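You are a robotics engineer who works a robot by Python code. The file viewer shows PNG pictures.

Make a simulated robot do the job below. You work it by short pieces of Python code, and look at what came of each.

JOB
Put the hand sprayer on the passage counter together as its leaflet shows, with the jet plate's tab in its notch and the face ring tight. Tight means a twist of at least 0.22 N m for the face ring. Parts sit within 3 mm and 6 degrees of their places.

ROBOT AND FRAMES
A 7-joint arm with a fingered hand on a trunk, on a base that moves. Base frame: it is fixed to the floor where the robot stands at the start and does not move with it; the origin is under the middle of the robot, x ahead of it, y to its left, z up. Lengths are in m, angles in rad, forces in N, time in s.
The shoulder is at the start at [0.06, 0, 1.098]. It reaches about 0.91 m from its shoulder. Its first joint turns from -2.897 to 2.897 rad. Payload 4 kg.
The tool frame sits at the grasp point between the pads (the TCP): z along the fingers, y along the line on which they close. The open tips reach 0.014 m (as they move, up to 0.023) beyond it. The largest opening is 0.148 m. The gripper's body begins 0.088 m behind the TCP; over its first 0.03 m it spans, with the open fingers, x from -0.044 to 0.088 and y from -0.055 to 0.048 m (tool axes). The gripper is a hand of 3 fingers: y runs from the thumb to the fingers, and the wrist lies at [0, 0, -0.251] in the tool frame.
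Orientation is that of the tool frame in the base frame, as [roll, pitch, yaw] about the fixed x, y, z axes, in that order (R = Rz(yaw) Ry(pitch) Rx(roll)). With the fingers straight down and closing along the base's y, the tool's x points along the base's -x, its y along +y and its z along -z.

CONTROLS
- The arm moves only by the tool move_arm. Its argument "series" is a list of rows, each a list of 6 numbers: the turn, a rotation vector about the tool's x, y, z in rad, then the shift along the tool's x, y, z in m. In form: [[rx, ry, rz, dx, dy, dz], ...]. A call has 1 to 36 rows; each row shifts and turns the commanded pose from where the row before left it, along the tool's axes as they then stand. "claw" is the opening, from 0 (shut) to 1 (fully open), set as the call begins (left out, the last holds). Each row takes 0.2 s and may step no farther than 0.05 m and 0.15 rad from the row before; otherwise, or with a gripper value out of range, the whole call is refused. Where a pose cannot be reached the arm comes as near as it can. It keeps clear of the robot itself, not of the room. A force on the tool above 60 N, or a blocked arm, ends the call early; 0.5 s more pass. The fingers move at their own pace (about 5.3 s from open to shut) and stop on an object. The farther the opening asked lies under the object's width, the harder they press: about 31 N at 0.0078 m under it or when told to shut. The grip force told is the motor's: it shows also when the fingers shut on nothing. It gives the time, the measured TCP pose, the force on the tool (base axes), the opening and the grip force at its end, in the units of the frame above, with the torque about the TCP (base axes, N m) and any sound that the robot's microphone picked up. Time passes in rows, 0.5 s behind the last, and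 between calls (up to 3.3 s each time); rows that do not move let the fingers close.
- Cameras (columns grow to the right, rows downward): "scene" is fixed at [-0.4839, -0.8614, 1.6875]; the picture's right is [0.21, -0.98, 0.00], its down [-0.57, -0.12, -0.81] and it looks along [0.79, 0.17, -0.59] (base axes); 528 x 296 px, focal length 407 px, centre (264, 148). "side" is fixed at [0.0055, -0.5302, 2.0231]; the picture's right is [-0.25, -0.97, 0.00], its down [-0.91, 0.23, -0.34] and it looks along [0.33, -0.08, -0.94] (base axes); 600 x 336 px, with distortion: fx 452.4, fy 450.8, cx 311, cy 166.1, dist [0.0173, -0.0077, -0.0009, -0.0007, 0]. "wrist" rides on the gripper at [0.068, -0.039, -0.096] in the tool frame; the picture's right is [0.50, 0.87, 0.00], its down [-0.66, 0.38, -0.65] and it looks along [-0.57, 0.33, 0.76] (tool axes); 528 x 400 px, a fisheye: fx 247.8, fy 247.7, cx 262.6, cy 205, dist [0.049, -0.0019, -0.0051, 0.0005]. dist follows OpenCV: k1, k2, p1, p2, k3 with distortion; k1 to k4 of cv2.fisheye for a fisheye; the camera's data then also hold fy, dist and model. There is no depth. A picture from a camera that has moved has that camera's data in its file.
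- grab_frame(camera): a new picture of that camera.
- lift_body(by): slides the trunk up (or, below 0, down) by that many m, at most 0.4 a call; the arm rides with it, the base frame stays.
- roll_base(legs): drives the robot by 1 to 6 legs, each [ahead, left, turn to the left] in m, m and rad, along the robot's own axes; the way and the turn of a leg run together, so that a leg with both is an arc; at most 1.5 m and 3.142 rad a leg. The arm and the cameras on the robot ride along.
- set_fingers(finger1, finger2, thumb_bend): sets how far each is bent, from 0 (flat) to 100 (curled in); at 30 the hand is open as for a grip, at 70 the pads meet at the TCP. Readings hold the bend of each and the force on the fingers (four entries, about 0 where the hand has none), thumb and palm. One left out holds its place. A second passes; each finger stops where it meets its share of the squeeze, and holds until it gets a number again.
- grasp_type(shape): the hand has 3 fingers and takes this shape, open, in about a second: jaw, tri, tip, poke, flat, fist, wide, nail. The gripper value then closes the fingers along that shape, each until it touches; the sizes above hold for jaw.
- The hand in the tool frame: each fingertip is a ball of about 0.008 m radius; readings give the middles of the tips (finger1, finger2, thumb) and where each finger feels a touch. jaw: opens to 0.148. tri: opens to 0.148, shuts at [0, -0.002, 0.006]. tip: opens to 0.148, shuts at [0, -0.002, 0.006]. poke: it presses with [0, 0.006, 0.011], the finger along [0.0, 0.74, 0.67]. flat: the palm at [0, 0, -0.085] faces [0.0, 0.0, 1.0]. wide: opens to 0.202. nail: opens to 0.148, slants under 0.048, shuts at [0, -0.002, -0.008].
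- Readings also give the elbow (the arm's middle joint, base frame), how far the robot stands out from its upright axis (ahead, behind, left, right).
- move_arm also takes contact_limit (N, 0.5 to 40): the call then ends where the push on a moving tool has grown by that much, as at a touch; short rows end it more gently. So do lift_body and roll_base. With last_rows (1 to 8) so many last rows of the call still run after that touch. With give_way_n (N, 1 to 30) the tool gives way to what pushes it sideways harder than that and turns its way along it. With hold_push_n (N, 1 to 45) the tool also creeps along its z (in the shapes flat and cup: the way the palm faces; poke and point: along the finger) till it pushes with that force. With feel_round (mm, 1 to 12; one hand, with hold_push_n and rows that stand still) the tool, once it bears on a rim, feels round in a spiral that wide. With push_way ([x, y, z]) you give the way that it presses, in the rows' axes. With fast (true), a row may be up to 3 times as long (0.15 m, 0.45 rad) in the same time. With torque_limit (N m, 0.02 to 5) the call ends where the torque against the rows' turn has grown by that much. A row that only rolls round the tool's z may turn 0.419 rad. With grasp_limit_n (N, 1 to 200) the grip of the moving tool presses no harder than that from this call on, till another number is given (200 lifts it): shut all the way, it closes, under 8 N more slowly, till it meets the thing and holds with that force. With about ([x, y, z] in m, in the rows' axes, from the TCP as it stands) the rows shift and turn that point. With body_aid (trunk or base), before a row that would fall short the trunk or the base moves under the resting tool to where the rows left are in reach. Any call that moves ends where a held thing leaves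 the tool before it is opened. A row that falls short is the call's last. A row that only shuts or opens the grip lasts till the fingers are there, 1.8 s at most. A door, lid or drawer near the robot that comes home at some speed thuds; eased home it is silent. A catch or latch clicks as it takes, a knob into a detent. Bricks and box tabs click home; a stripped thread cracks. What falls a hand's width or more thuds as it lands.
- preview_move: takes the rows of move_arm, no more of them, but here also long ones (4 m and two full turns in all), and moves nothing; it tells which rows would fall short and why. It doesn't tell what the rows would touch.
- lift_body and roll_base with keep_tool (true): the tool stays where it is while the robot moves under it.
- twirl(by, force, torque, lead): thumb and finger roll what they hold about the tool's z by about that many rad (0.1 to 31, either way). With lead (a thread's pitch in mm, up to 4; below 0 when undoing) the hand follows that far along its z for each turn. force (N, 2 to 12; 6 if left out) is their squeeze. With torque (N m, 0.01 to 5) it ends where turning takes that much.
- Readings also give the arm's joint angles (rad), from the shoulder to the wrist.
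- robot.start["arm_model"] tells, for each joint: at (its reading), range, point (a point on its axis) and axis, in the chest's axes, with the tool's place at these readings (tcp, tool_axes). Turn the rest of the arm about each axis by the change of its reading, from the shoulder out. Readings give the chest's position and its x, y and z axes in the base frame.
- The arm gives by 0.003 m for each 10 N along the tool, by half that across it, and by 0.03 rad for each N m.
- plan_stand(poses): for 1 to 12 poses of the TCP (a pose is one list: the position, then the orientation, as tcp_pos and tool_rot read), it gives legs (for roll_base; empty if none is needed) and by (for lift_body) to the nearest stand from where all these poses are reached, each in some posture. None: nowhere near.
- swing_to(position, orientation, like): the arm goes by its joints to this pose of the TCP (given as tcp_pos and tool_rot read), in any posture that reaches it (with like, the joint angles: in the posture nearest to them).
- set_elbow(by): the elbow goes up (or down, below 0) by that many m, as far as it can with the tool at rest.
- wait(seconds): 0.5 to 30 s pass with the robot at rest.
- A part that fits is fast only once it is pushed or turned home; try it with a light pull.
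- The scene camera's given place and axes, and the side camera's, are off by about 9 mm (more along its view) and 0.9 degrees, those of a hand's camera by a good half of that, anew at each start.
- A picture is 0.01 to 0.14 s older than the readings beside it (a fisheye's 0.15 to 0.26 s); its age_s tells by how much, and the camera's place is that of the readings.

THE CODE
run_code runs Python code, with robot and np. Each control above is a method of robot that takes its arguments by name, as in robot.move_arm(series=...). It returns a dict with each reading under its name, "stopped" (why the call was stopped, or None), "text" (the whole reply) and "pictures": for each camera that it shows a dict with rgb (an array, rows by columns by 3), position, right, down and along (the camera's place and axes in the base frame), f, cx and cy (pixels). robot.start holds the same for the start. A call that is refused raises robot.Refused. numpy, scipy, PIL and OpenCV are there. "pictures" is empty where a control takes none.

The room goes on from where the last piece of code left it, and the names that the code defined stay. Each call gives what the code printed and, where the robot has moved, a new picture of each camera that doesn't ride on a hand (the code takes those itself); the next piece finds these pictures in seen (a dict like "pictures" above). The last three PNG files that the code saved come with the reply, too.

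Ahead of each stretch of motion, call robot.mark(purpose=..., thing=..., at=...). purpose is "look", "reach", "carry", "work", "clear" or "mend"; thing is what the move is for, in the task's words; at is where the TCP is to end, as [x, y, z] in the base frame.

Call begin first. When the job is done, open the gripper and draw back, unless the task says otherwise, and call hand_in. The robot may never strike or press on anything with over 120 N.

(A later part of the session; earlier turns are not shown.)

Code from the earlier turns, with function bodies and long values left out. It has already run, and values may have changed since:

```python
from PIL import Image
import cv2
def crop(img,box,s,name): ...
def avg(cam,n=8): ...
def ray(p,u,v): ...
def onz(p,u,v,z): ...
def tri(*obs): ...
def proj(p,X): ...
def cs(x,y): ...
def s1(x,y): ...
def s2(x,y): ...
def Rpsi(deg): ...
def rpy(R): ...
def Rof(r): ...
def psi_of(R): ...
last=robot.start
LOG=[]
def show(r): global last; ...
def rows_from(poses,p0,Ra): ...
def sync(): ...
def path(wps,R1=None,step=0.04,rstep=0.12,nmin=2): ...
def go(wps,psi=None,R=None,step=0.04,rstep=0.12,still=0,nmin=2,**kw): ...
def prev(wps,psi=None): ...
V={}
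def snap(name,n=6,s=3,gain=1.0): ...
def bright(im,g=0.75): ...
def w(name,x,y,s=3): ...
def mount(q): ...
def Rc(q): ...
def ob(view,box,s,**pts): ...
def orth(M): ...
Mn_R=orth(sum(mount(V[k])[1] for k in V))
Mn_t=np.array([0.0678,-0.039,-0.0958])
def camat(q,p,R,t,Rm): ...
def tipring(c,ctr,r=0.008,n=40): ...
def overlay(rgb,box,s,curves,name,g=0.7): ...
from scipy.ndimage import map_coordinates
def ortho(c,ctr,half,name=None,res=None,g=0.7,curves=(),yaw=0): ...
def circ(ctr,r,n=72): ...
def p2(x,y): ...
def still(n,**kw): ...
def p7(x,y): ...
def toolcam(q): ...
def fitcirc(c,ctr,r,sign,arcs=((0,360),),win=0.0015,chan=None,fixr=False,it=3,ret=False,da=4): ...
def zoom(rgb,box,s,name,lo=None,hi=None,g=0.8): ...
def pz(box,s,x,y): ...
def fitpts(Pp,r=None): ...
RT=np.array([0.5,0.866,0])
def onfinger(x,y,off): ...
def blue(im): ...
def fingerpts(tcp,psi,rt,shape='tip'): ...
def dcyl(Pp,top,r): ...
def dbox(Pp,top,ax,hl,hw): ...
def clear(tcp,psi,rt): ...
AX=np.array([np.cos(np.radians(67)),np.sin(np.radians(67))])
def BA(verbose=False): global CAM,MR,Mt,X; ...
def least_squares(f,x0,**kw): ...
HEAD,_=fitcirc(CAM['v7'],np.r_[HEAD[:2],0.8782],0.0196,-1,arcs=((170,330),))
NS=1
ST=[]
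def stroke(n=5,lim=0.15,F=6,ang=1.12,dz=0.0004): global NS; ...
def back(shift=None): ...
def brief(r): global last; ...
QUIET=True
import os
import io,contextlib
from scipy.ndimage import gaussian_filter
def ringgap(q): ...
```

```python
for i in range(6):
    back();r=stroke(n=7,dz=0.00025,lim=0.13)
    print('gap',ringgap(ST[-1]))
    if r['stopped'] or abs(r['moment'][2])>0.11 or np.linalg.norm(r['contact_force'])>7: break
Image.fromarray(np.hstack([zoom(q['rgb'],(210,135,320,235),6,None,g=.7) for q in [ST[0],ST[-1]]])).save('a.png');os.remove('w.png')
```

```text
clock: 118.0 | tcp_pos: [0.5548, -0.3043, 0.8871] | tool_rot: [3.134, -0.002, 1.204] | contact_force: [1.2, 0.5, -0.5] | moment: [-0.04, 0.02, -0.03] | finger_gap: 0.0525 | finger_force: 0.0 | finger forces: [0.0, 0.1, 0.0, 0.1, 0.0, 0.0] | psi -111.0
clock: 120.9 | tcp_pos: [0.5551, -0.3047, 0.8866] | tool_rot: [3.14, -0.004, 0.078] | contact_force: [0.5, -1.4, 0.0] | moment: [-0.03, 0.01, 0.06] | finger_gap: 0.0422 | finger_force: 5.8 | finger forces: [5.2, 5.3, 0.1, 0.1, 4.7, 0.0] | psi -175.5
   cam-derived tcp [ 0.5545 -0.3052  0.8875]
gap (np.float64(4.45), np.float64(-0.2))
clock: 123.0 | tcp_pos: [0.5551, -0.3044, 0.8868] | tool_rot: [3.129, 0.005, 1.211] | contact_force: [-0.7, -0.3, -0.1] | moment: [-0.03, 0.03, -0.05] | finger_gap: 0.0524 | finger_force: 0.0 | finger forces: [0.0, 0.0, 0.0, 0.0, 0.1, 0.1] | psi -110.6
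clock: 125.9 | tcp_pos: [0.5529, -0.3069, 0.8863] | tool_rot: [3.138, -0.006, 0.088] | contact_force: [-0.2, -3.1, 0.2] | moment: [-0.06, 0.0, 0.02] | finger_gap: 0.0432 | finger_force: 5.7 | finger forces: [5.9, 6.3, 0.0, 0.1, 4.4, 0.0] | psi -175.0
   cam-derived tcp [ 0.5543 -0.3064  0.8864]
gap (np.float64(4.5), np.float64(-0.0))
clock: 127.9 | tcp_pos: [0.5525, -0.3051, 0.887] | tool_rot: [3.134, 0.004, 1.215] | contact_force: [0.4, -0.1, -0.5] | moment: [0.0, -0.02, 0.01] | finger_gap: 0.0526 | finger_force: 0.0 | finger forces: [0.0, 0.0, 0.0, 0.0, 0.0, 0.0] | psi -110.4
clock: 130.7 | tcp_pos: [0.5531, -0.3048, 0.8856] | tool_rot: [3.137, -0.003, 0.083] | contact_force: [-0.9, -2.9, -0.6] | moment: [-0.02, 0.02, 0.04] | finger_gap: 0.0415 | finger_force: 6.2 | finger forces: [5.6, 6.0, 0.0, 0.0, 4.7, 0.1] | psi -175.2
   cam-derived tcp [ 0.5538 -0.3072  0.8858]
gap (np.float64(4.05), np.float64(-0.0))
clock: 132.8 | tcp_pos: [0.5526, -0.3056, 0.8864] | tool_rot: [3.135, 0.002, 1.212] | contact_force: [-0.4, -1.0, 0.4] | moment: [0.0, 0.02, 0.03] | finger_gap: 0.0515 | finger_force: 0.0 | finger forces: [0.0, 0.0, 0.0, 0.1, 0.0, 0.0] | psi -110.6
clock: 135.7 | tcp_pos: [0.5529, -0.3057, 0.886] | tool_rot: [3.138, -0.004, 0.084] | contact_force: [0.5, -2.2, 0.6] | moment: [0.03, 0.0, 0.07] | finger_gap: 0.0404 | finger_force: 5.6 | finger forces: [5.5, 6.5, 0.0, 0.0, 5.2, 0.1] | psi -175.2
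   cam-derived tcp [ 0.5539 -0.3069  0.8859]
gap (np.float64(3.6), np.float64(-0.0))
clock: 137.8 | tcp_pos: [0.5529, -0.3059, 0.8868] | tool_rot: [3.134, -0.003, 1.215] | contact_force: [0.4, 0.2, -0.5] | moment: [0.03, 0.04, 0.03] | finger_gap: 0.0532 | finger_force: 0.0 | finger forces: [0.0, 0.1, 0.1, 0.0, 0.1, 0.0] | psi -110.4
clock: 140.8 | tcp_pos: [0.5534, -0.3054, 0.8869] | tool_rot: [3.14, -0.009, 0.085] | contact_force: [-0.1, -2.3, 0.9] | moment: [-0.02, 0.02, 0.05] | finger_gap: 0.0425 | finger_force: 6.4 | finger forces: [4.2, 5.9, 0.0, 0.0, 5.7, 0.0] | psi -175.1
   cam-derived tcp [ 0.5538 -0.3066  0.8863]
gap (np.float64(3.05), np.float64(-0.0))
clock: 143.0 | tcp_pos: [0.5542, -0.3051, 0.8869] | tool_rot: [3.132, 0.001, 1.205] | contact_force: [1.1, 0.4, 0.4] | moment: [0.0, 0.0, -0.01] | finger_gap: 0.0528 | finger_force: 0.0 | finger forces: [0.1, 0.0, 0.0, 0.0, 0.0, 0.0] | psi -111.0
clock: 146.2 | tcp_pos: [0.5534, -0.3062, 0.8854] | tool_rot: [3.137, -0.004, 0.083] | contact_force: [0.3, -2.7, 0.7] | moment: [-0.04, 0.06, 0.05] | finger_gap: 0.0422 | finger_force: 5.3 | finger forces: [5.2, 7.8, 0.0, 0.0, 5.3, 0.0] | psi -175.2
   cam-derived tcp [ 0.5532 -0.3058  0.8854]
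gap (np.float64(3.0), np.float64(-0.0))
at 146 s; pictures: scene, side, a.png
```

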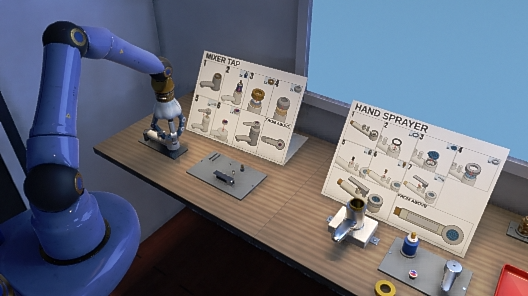

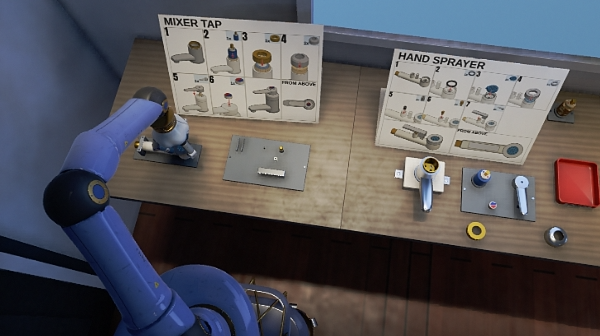

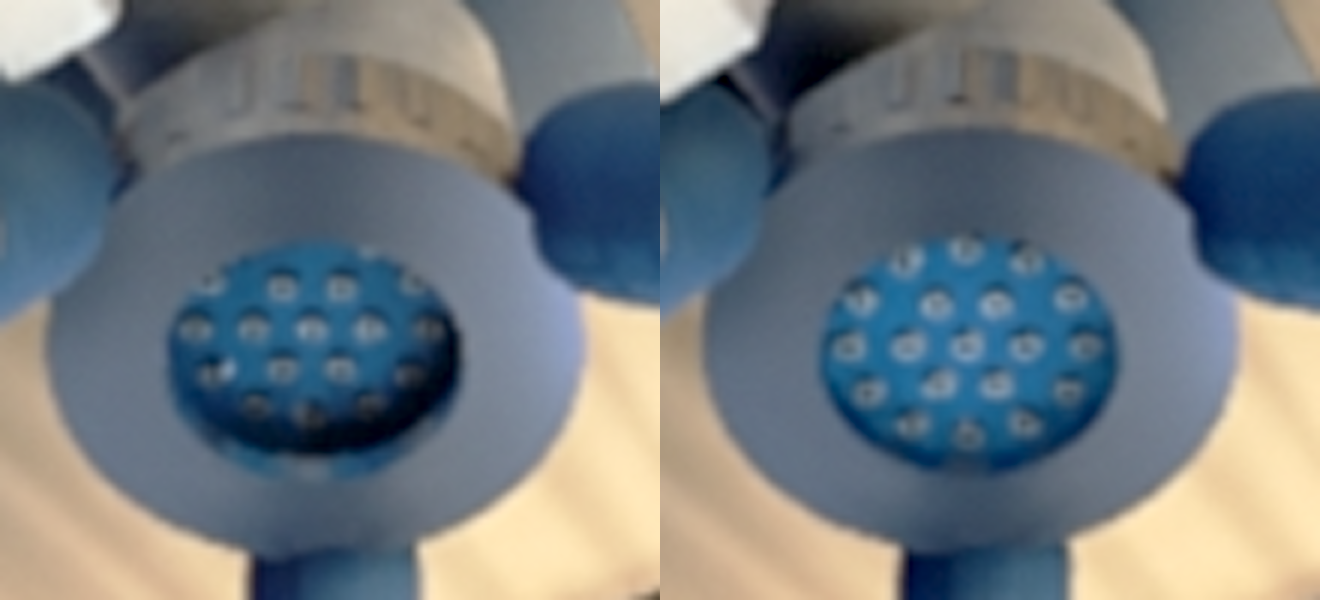

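```python
for i in range(4):
    back();r=stroke(n=9,dz=0.00025,lim=0.13,F=7)
    print('gap',ringgap(ST[-1]))
    if r['stopped'] or abs(r['moment'][2])>0.11 or np.linalg.norm(r['contact_force'])>7: break
Image.fromarray(np.hstack([zoom(q['rgb'],(210,135,320,235),6,None,g=.7) for q in [ST[-2],ST[-1]]])).save('a.png');os.remove('w.png')
```

```text
clock: 148.3 | tcp_pos: [0.5529, -0.3058, 0.8857] | tool_rot: [3.131, -0.004, 1.213] | contact_force: [0.8, 0.7, -0.5] | moment: [0.0, -0.02, -0.01] | finger_gap: 0.0518 | finger_force: 0.0 | finger forces: [0.0, 0.0, 0.0, 0.0, 0.0, 0.0] | psi -110.5
clock: 151.5 | tcp_pos: [0.5524, -0.3065, 0.8869] | tool_rot: [3.14, -0.008, 0.084] | contact_force: [-0.5, -1.8, 0.4] | moment: [-0.01, 0.01, 0.02] | finger_gap: 0.041 | finger_force: 7.0 | finger forces: [7.0, 7.6, 0.0, 0.0, 5.8, 0.0] | psi -175.2
   cam-derived tcp [ 0.5532 -0.3048  0.8848]
gap (np.float64(2.6), np.float64(-0.2))
clock: 153.6 | tcp_pos: [0.553, -0.3048, 0.8869] | tool_rot: [3.133, 0.003, 1.212] | contact_force: [-0.2, 0.1, 0.3] | moment: [-0.02, -0.03, -0.02] | finger_gap: 0.0511 | finger_force: 0.0 | finger forces: [0.0, 0.0, 0.1, 0.0, 0.1, 0.0] | psi -110.6
clock: 157.3 | tcp_pos: [0.5539, -0.3064, 0.8867] | tool_rot: [3.138, -0.004, 0.088] | contact_force: [-0.5, -0.2, -2.3] | moment: [-0.01, 0.06, 0.06] | finger_gap: 0.0424 | finger_force: 6.7 | finger forces: [6.4, 5.8, 0.0, 0.0, 6.6, 0.0] | psi -175.0
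   cam-derived tcp [ 0.5542 -0.3049  0.8854]
gap (np.float64(2.6), np.float64(-0.0))
clock: 159.6 | tcp_pos: [0.5538, -0.3059, 0.8871] | tool_rot: [3.134, -0.001, 1.204] | contact_force: [-0.1, -0.6, -0.4] | moment: [-0.02, -0.04, 0.02] | finger_gap: 0.051 | finger_force: 0.1 | finger forces: [0.0, 0.0, 0.1, 0.0, 0.0, 0.0] | psi -111.0
clock: 162.6 | tcp_pos: [0.5525, -0.3056, 0.8855] | tool_rot: [3.136, -0.007, 0.547] | contact_force: [-0.6, 0.1, 0.3] | moment: [0.0, 0.02, 0.15] | finger_gap: 0.0422 | finger_force: 6.5 | finger forces: [5.5, 7.4, 0.0, 0.0, 6.6, 0.0] | stopped in row 8: the torque grew by the amount asked; the commanded pose is now the measured one | psi -148.7
   cam-derived tcp [ 0.5547 -0.3049  0.8854]
gap (np.float64(1.0), np.float64(0.8))
at 163 s; pictures: scene, side, a.png
```

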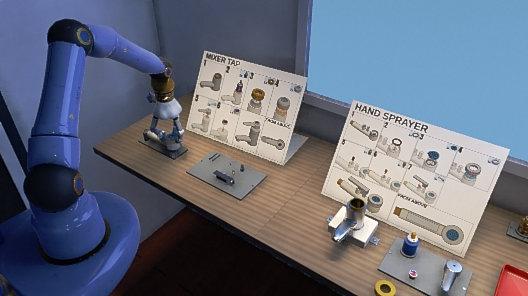

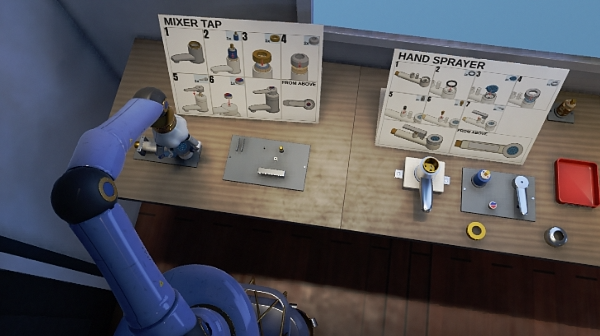

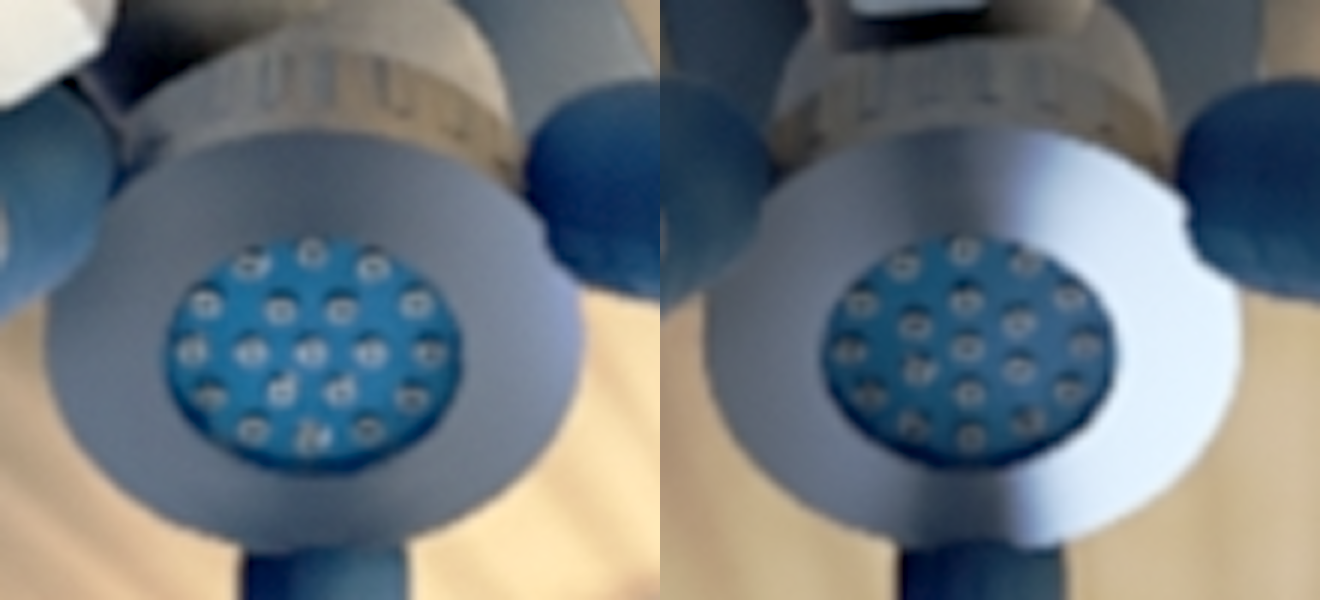

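```python
QUIET=False
r=brief(robot.move_arm(series=[[0.]*6]*2+[[0,0,0.045,0,0,0]]*10,claw=0,grasp_limit_n=15,torque_limit=0.18));sync()
```

```text
clock: 165.9 | tcp_pos: [0.5525, -0.3059, 0.8853] | tool_rot: [3.137, -0.008, 0.238] | contact_force: [1.8, -1.2, -0.1] | moment: [-0.02, 0.0, 0.25] | finger_gap: 0.0421 | finger_force: 14.4 | finger forces: [12.5, 15.4, 0.1, 0.0, 13.7, 0.1] | fingertips: [[0.0228, 0.0141, 0.0058], [-0.0251, 0.0146, 0.0048], [-0.0001, -0.0276, 0.0052]] | touch: [[0.019, 0.0115, 0.005], [-0.0204, 0.0118, 0.0046], [-0.0013, -0.0227, 0.0057]] | stopped in row 10: the torque grew by the amount asked; the commanded pose is now the measured one | psi -166.4
at 166 s; pictures: scene, side
```

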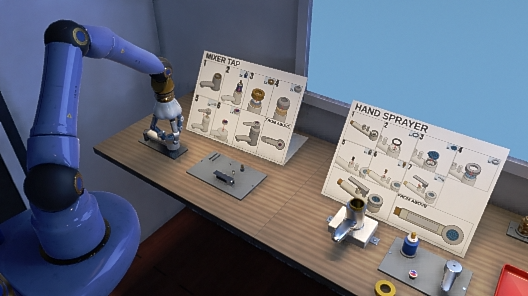

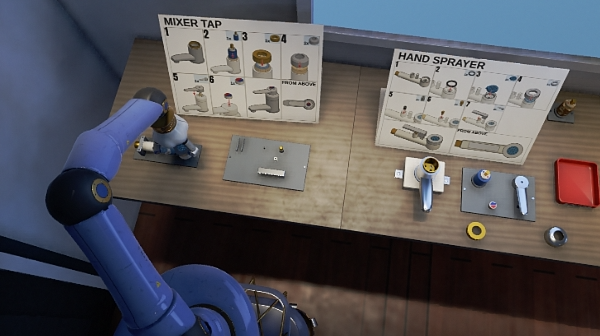

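```python
r=brief(robot.move_arm(series=[[0,0,0.035,0,0,0]]*4,torque_limit=0.22));sync()
q=snap('v34',n=4)
```

```text
clock: 167.0 | tcp_pos: [0.5525, -0.3061, 0.8853] | tool_rot: [3.133, -0.006, 0.101] | contact_force: [1.0, -1.5, 0.3] | moment: [-0.02, 0.02, 0.41] | finger_gap: 0.0426 | finger_force: 15.4 | finger forces: [12.3, 15.3, 0.0, 0.0, 13.3, 0.0] | fingertips: [[0.0237, 0.0136, 0.0062], [-0.0244, 0.0149, 0.0059], [-0.0001, -0.0276, 0.0052]] | touch: [[0.0185, 0.0106, 0.0047], [-0.0206, 0.0118, 0.005], [-0.0003, -0.0232, 0.0054]] | psi -174.2
at 167 s; pictures: scene, side, w.png
```

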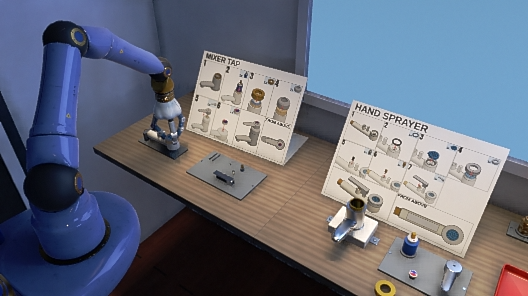

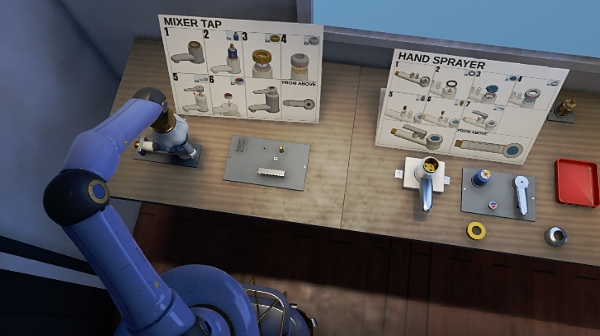

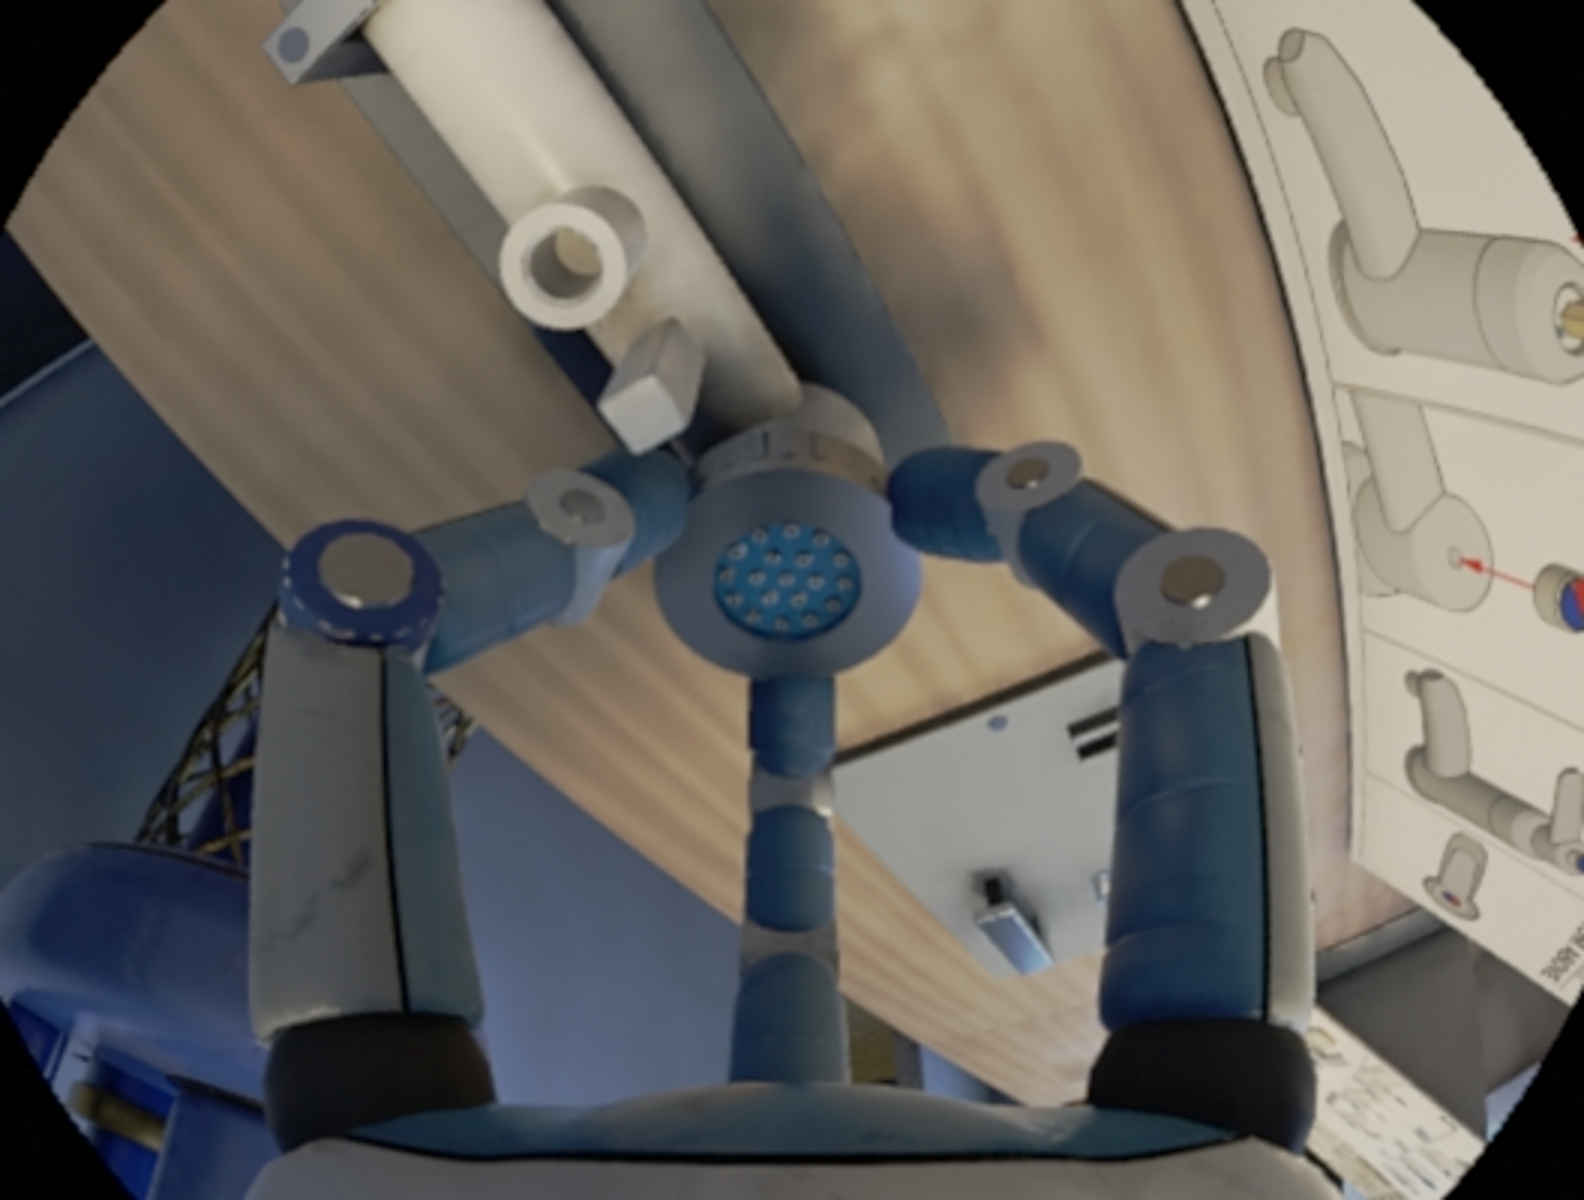

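```python
ob('v34',(0,0),3,scr_l=(997,722),bore=(566,265),post=(642,412))
ob('v33',(0,0),3,scr_l=(1005,711),bore=(564,266),post=(644,406))
ob('v32',(0,0),3,scr_l=(616,725),bore=(1017,263),post=(935,401),plunger=(574,956))
BA();print(X['bore'],X['post'],X['spring'],X['plunger'])
c=CAM['v34'];g=gaussian_filter(c['rgb'][...,0],1.0)
def patang(c,z=0.8826):
    g=gaussian_filter(c['rgb'][...,0],1.0);best=[]
    for an in np.arange(55,80,0.5):
        a=np.radians(an+np.arange(6)*60);b=np.radians(an+np.arange(12)*30)
        pat=np.vstack([[0,0,0],0.0053*np.stack([np.cos(a),np.sin(a),0*a],1),0.0105*np.stack([np.cos(b),np.sin(b),0*b],1)])
        for dx in np.arange(-.0012,.00121,.0003):
            for dy in np.arange(-.0012,.00121,.0003):
                uv=proj(c,pat+[HEAD[0]+dx,HEAD[1]+dy,z]);best.append((map_coordinates(g,[uv[:,1],uv[:,0]],order=1).sum(),an,dx,dy))
    return max(best)
print(patang(CAM['v26']),patang(CAM['v34']))
for ps in range(-180,-59,8):
    Pp,rr=fingerpts(np.r_[X['bore'][:2],0.894],ps,16)
    print(ps,'spring',clear(np.r_[X['spring'][:2],.8448],ps,17).round(1)[[0,2]],'plunger',clear(np.r_[X['plunger'][:2],.852],ps,17).round(1)[2],'bore/post',((dbox(Pp,X['post'],AX,.005,.005)-rr).min()*1e3).round(1))
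```

```text
cost 262 615 mount [ 0.3 -0.7 -4.   6.6  1.4 -8. ]
  res v34 scr_l [ 1.6 -0.4]
  res v34 bore [-1.6 -0.1]
[ 0.57764751 -0.24731737  0.8791705 ] [ 0.56865758 -0.26883802  0.88911027] [ 0.47081636 -0.54675512  0.84112442] [ 0.49514294 -0.56966747  0.85028289]
(np.float64(1025.7420858558967), np.float64(67.0), np.float64(-0.00030000000000000014), np.float64(-0.0006000000000000001)) (np.float64(783.0486915563447), np.float64(60.5), np.float64(-0.0006000000000000001), np.float64(-0.0006000000000000001))
-180 spring [-6.4  5.3] plunger 37.8 bore/post -1.2
-172 spring [-2.1  8.3] plunger 40.5 bore/post -3.7
-164 spring [2.2 4.4] plunger 36.6 bore/post -6.0
-156 spring [6.3 1. ] plunger 33.0 bore/post -7.2
-148 spring [ 9.9 -1.9] plunger 30.0 bore/post -7.6
-140 spring [13.1 -4.1] plunger 27.6 bore/post -7.7
-132 spring [15.  -5.5] plunger 25.7 bore/post -7.4
-124 spring [12.1 -6.1] plunger 24.5 bore/post -6.6
-116 spring [ 8.8 -6.3] plunger 23.9 bore/post -4.5
-108 spring [ 5.  -6.3] plunger 24.0 bore/post -2.1
-100 spring [ 0.9 -6. ] plunger 24.8 bore/post 0.4
-92 spring [-3.5 -5.2] plunger 26.1 bore/post 2.7
-84 spring [-7.7 -3.6] plunger 28.1 bore/post 4.9
-76 spring [-9.6 -1.3] plunger 30.7 bore/post 3.5
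-68 spring [-9.6  1.8] plunger 34.0 bore/post 1.2
-60 spring [-6.4  5.3] plunger 37.8 bore/post -1.2
at 167 s; pictures: none, as the robot has not moved
```

```python
q=snap('v35',n=16)
ob('v35',(0,0),3,scr_l=(997,722),bore=(566,265),post=(642,412))
BA();c=CAM['v35'];print(c['tcp'],psi_of(c['R']),c['R'][:,2])
ortho(c,np.r_[HEAD[:2],0.8826],0.016,'a.png',yaw=np.radians(67),curves=[.0053,.0105])
overlay(c['rgb'],(155,55,245,160),10,[proj(c,circ(X['bore'],.009)),proj(c,[X[k] for k in ['po1','po2','po4','po3','po1']])],'b.png')
for k in ['s14','s15','s16','s17','s18']:
    qq=V[k];cc=camat(qq,(qq['tcp']+qq['position']-qq['R']@Mn_t)/2,qq['R'],Mt,MR);print(k,patang(cc))
```

```text
cost 280 627 mount [ 0.3 -0.7 -4.1  6.9  1.3 -8.5]
  res v35 scr_l [ 1.5 -0.4]
  res v35 bore [-1.3 -0.1]
[ 0.55373525 -0.30581491  0.88655308] -174.15720796706418 [ 0.00819977 -0.00678386 -0.99994337]
s14 (np.float64(760.9075308015514), np.float64(64.5), np.float64(-0.00030000000000000014), np.float64(-0.00030000000000000014))
s15 (np.float64(808.8598341861739), np.float64(66.0), np.float64(-0.00030000000000000014), np.float64(0.0002999999999999997))
s16 (np.float64(776.2379584093198), np.float64(63.0), np.float64(-0.0006000000000000001), np.float64(-2.168404344971009e-19))
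s17 (np.float64(796.233698635301), np.float64(65.5), np.float64(-0.00030000000000000014), np.float64(-2.168404344971009e-19))
s18 (np.float64(714.6865857264005), np.float64(63.0), np.float64(-0.00030000000000000014), np.float64(0.0005999999999999996))
at 167 s; pictures: w.png, a.png, b.png
```

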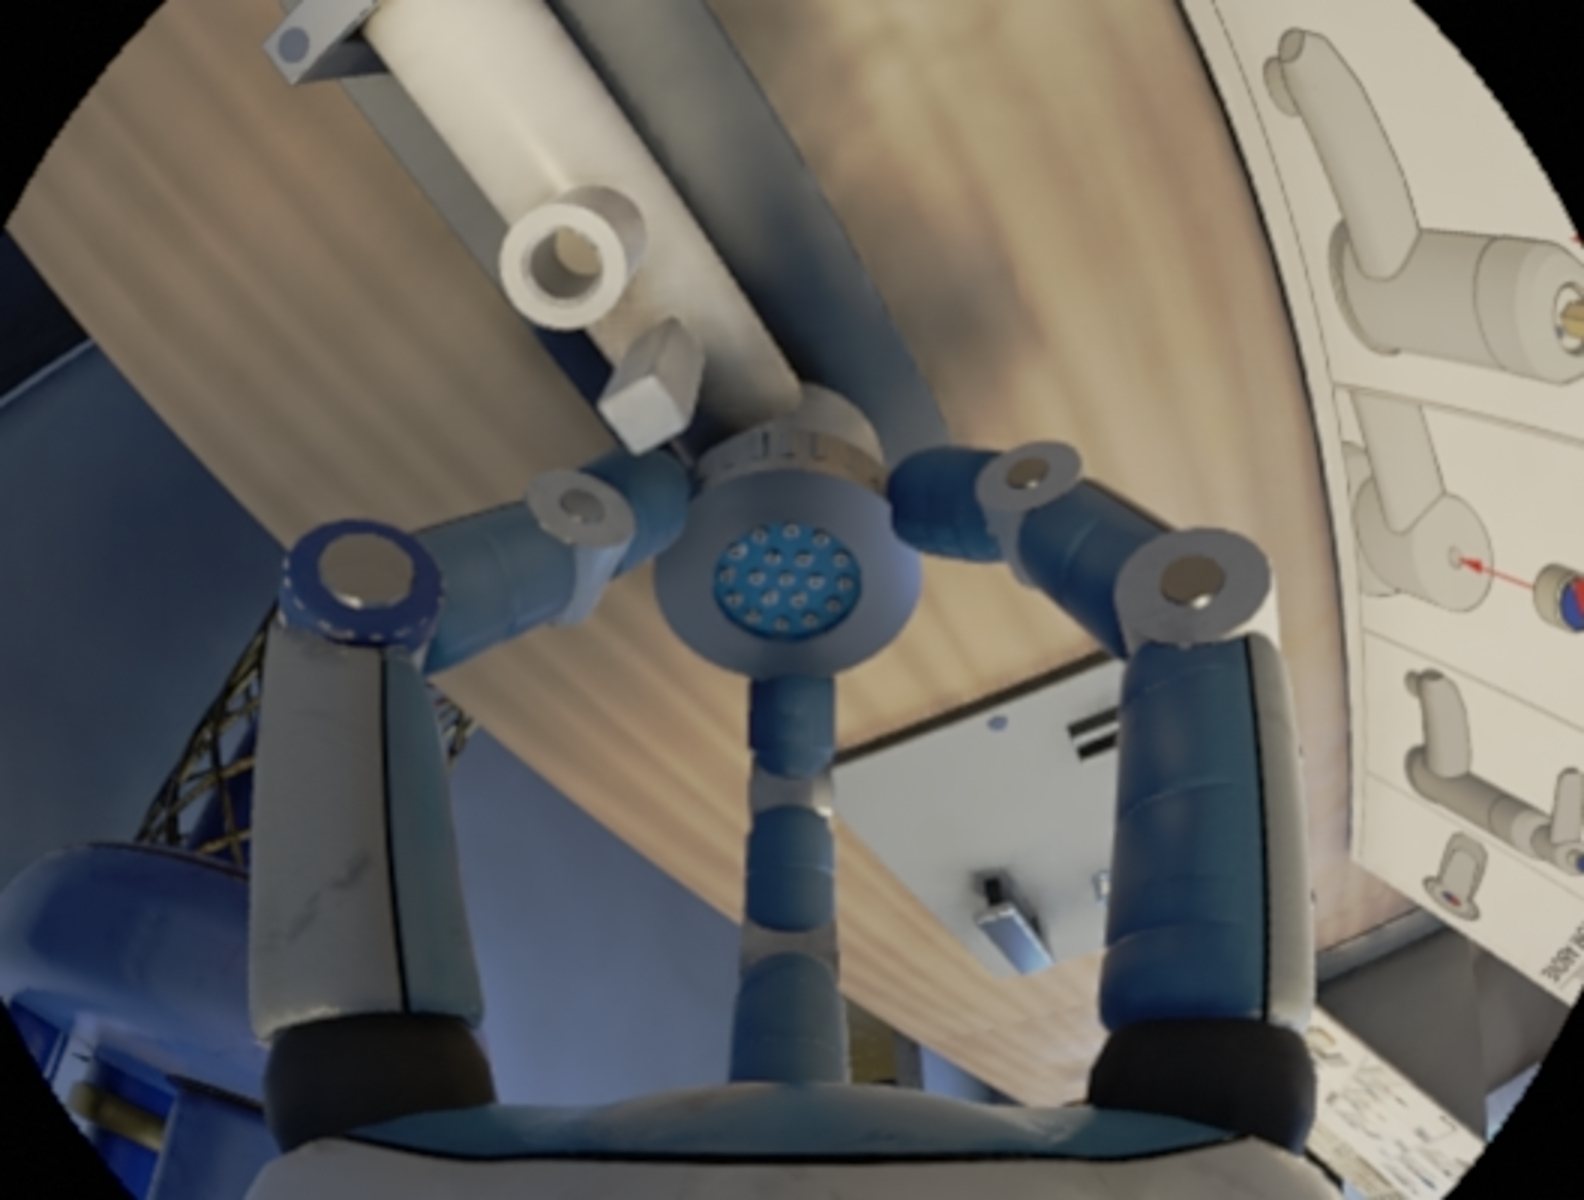

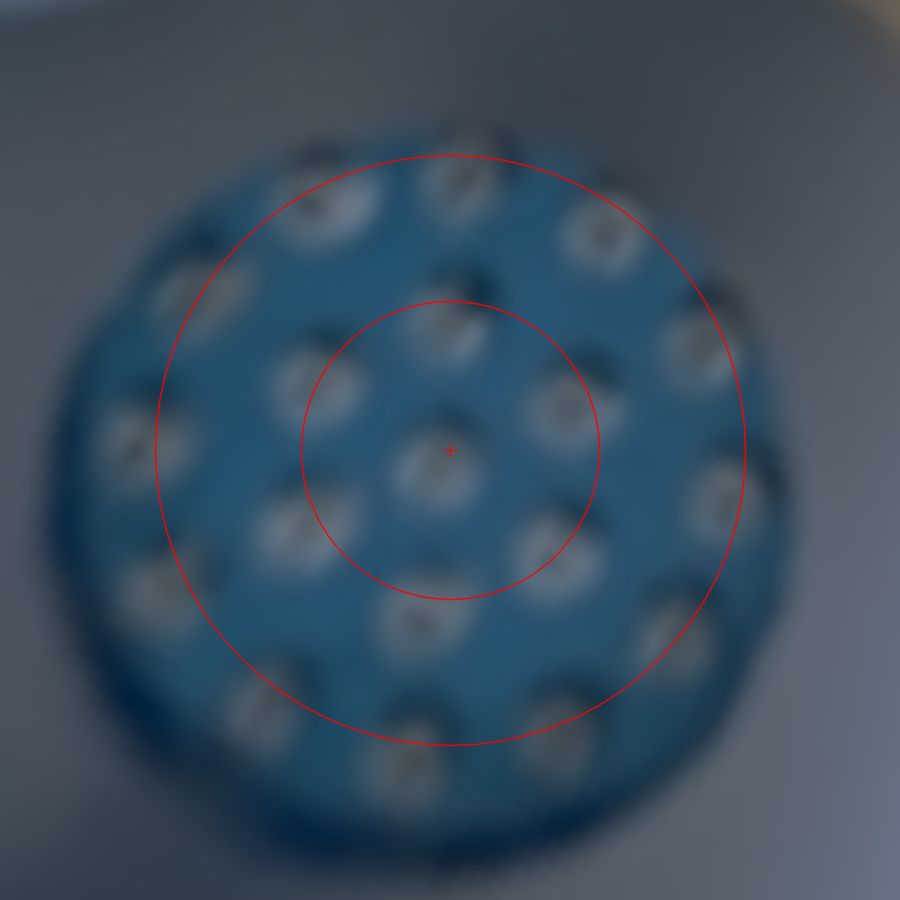

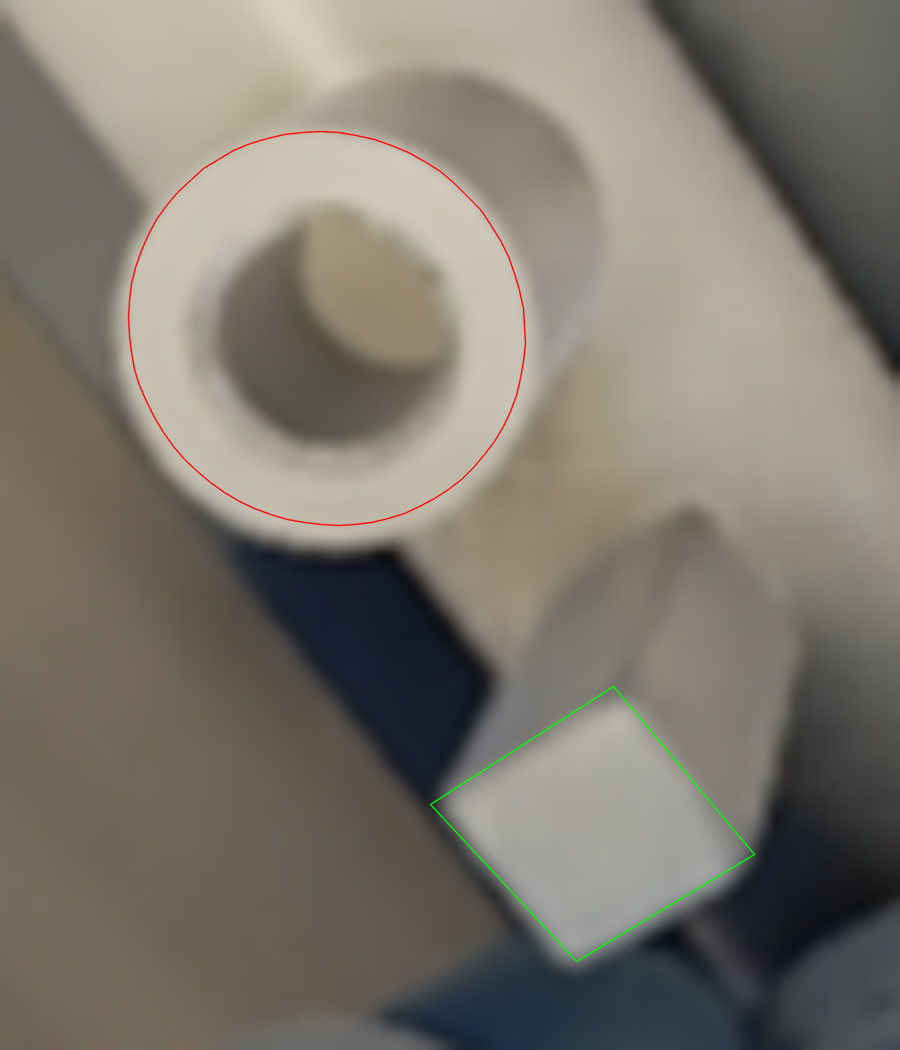

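```python
def axisang(c):
    rc,_=fitcirc(c,np.r_[HEAD[:2],0.8848],0.0234,0,arcs=[(psi_of(c['R'])+180-b,psi_of(c['R'])+180-a) for a,b in ((75,125),(175,225),(-60,0))],win=.0015)
    bc,_=fitcirc(c,np.r_[X['bore'][:2],0.8795],0.0094,-1,win=.0012)
    d=bc-rc;return np.degrees(np.arctan2(d[1],d[0]))
for k in ['v33','s10','s17','v35']:
    qq=V[k];cc=camat(qq,(qq['tcp']+qq['position']-qq['R']@Mn_t)/2,qq['R'],Mt,MR);print(k,axisang(cc))
a=V['s17']['rgb'];b=V['v35']['rgb']
im=np.stack([a.mean(2),b.mean(2),b.mean(2)],2);crop(bright(im),(0,0,528,400),3,'a.png')
```

```text
circle [ 551.53 -307.15  884.8 ] dia 49.92 med res 0.16 32 / 41
  circle [ 577.7  -247.28  879.5 ] dia 18.80 med res 0.04 90 / 90
v33 66.39540451423137
  circle [ 552.48 -306.29  884.8 ] dia 47.50 med res 0.05 40 / 41
  circle [ 578.48 -246.96  879.5 ] dia 18.83 med res 0.04 90 / 90
s10 66.33453525697205
  circle [ 552.74 -306.01  884.8 ] dia 46.88 med res 0.05 39 / 41
  circle [ 577.   -246.81  879.5 ] dia 18.94 med res 0.04 89 / 90
s17 67.71405337430909
  circle [ 552.14 -306.14  884.8 ] dia 46.62 med res 0.06 40 / 41
  circle [ 577.11 -247.8   879.5 ] dia 18.85 med res 0.04 90 / 90
v35 66.82967459349084
at 167 s; pictures: a.png
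```

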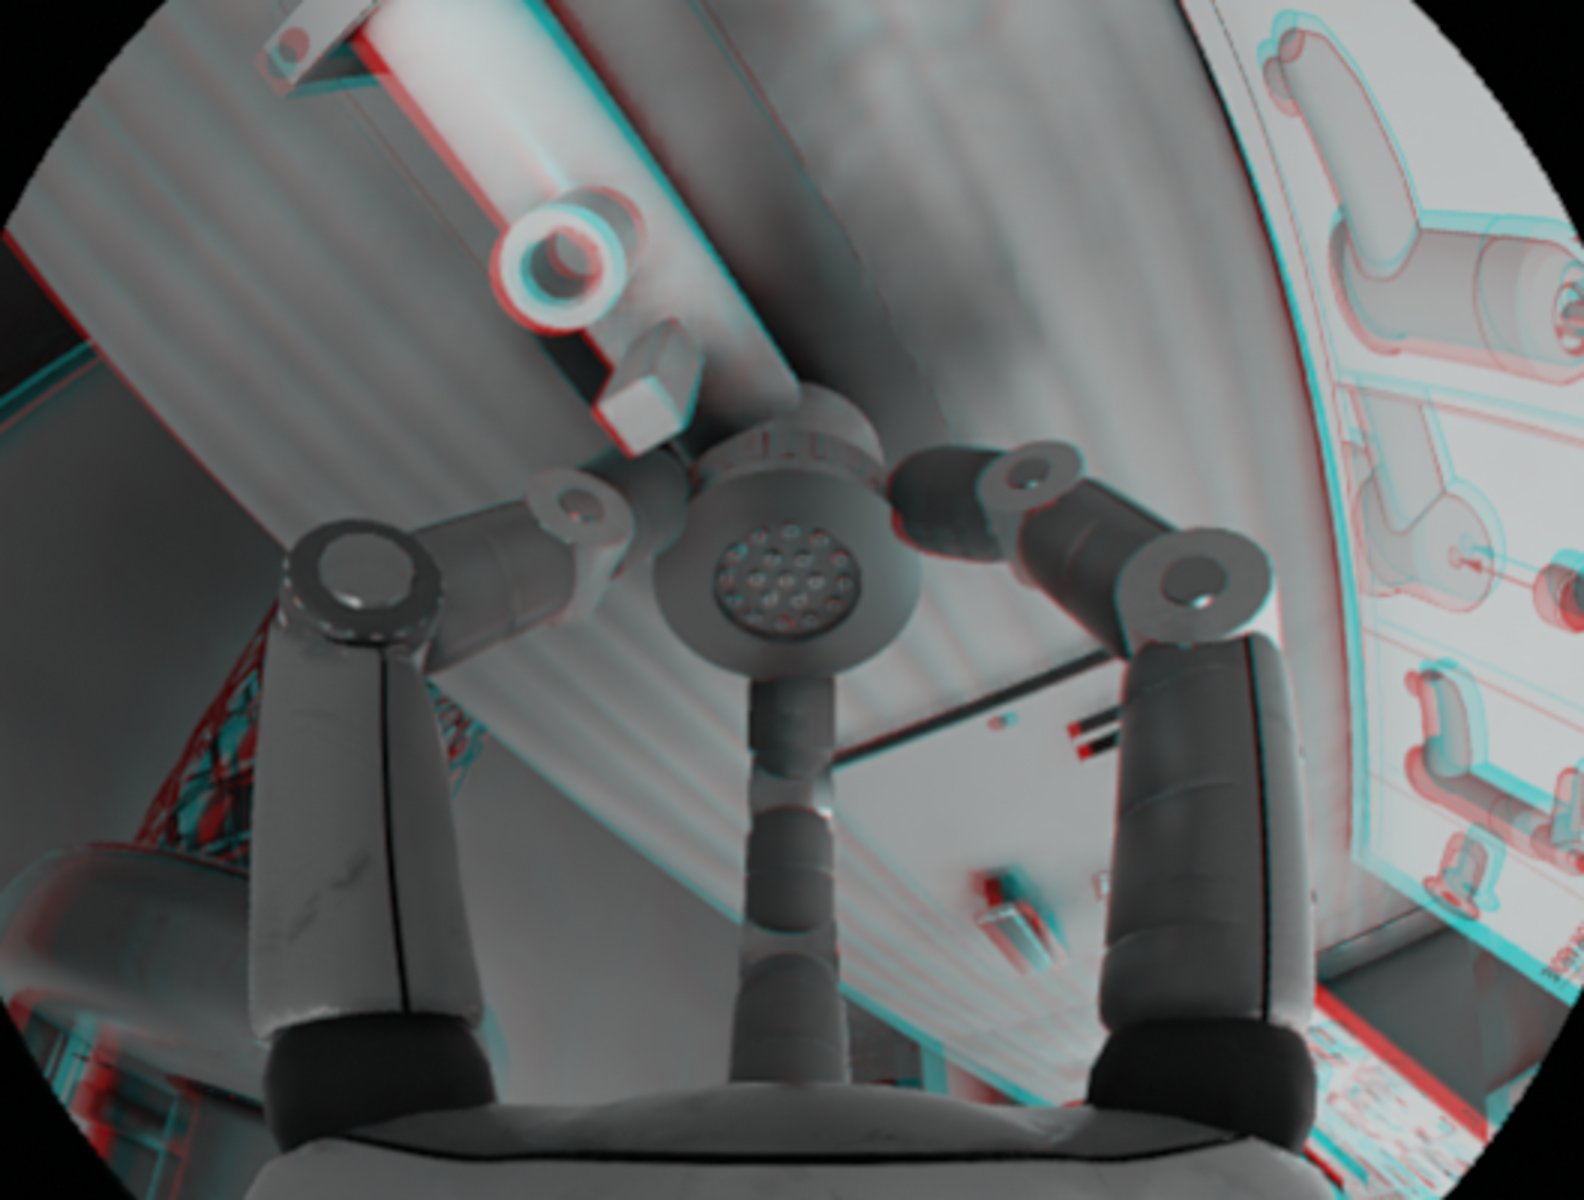

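```python
def patang2(c,z=0.8826):
    g=c['rgb'][...,0];g=np.log(g+8);th=np.radians(np.arange(0,360,2.));best=[]
    D=np.stack([np.cos(th),np.sin(th),0*th],1)
    for dx in np.arange(-.0018,.00181,.0003):
        for dy in np.arange(-.0018,.00181,.0003):
            F=0
            for r_ in (.0098,.0105,.0112):
                uv=proj(c,D*r_+[HEAD[0]+dx,HEAD[1]+dy,z]);F+=(map_coordinates(g,[uv[:,1],uv[:,0]],order=1)*np.exp(12j*th)).mean()
            best.append((abs(F),(np.degrees(np.angle(F))/12-52)%30+52))
    return round(max(best)[1],1)
def rawcam(qq): return camat(qq,(qq['tcp']+qq['position']-qq['R']@Mn_t)/2,orth(qq['R']+Rc(qq)@Mn_R.T),Mt,MR)
for k in ['v26','v33','s6','s10','s13','s14','s15','s16','s17','s18','v34','v35']: print(k,patang2(rawcam(V[k])),end='; ')
```

```text
v26 66.8; v33 65.1; s6 65.1; s10 65.2; s13 65.0; s14 64.2; s15 65.7; s16 63.3; s17 65.1; s18 63.3; v34 60.9; v35 60.9;
at 167 s; pictures: none, as the robot has not moved
```

```python
robot.mark(purpose='mend',thing='face ring and jet plate',at=[0.553,-0.3058,0.8855])
QUIET=True
r=brief(robot.move_arm(series=[[0,0,-0.04,0,0,0]]*4));sync()
q=snap('v36',n=8);print(patang2(rawcam(q)))
def knurl(qq):
    c=rawcam(qq);a=np.radians(np.arange(85,-15,-0.1));zz=np.linspace(0.886,0.870,160)
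    G=np.stack([HEAD[0]+0.0235*np.cos(a)[None]+0*zz[:,None],HEAD[1]+0.0235*np.sin(a)[None]+0*zz[:,None],zz[:,None]+0*a[None]],2)
    uv=proj(c,G.reshape(-1,3)).reshape(160,-1,2).astype(np.float32)
    im=cv2.remap(c['rgb'].astype(np.float32),uv[...,0],uv[...,1],cv2.INTER_CUBIC);return np.clip((im-30)*2.6,0,255).astype(np.uint8)
Image.fromarray(np.vstack([knurl(V[k]) for k in ['v35','v36']])).save('a.png');os.remove('w.png')
```

```text
clock: 168.2 | tcp_pos: [0.554, -0.3052, 0.8863] | tool_rot: [3.132, -0.009, 0.253] | contact_force: [3.5, -0.2, -0.8] | moment: [0.02, 0.02, 0.03] | finger_gap: 0.0424 | finger_force: 15.3 | finger forces: [10.7, 16.2, 0.0, 0.0, 15.5, 0.0] | psi -165.5
63.3
at 168 s; pictures: scene, side, a.png
```

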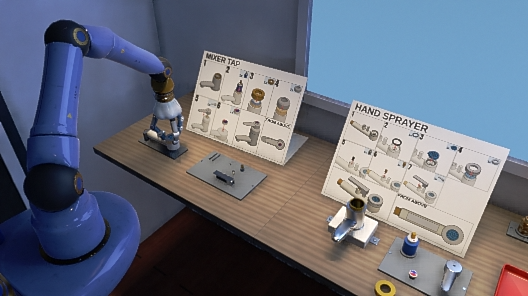

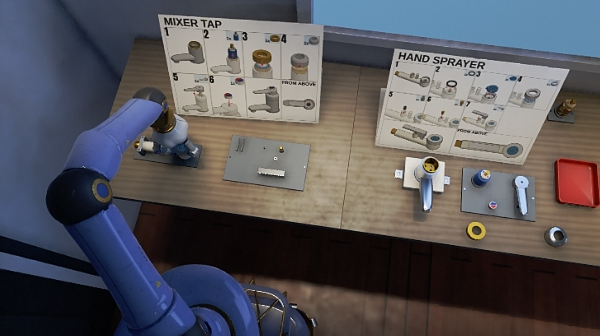

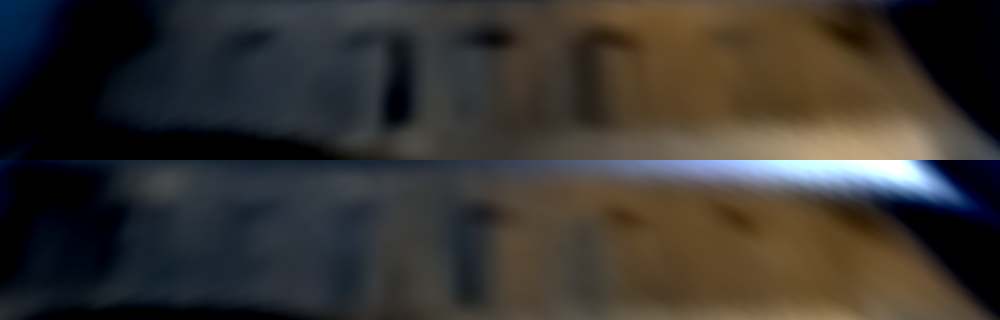

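```python
q=snap('v36',n=16);cc=rawcam(q);print(axisang(cc),patang2(cc),patang(cc))
ortho(cc,np.r_[HEAD[:2],0.8826],0.016,'a.png',yaw=np.radians(67),g=.6)
Image.fromarray(np.hstack([zoom(V[k]['rgb'],(220,135,305,225),8,None,g=.7) for k in ['v35','v36']])).save('b.png')
```

```text
circle [ 553.24 -306.    884.8 ] dia 46.61 med res 0.05 38 / 41
  circle [ 576.78 -247.23  879.5 ] dia 18.83 med res 0.04 90 / 90
68.16925401209335 63.3 (np.float64(823.1165614607978), np.float64(63.5), np.float64(-2.168404344971009e-19), np.float64(-0.00030000000000000014))
at 168 s; pictures: w.png, a.png, b.png
```

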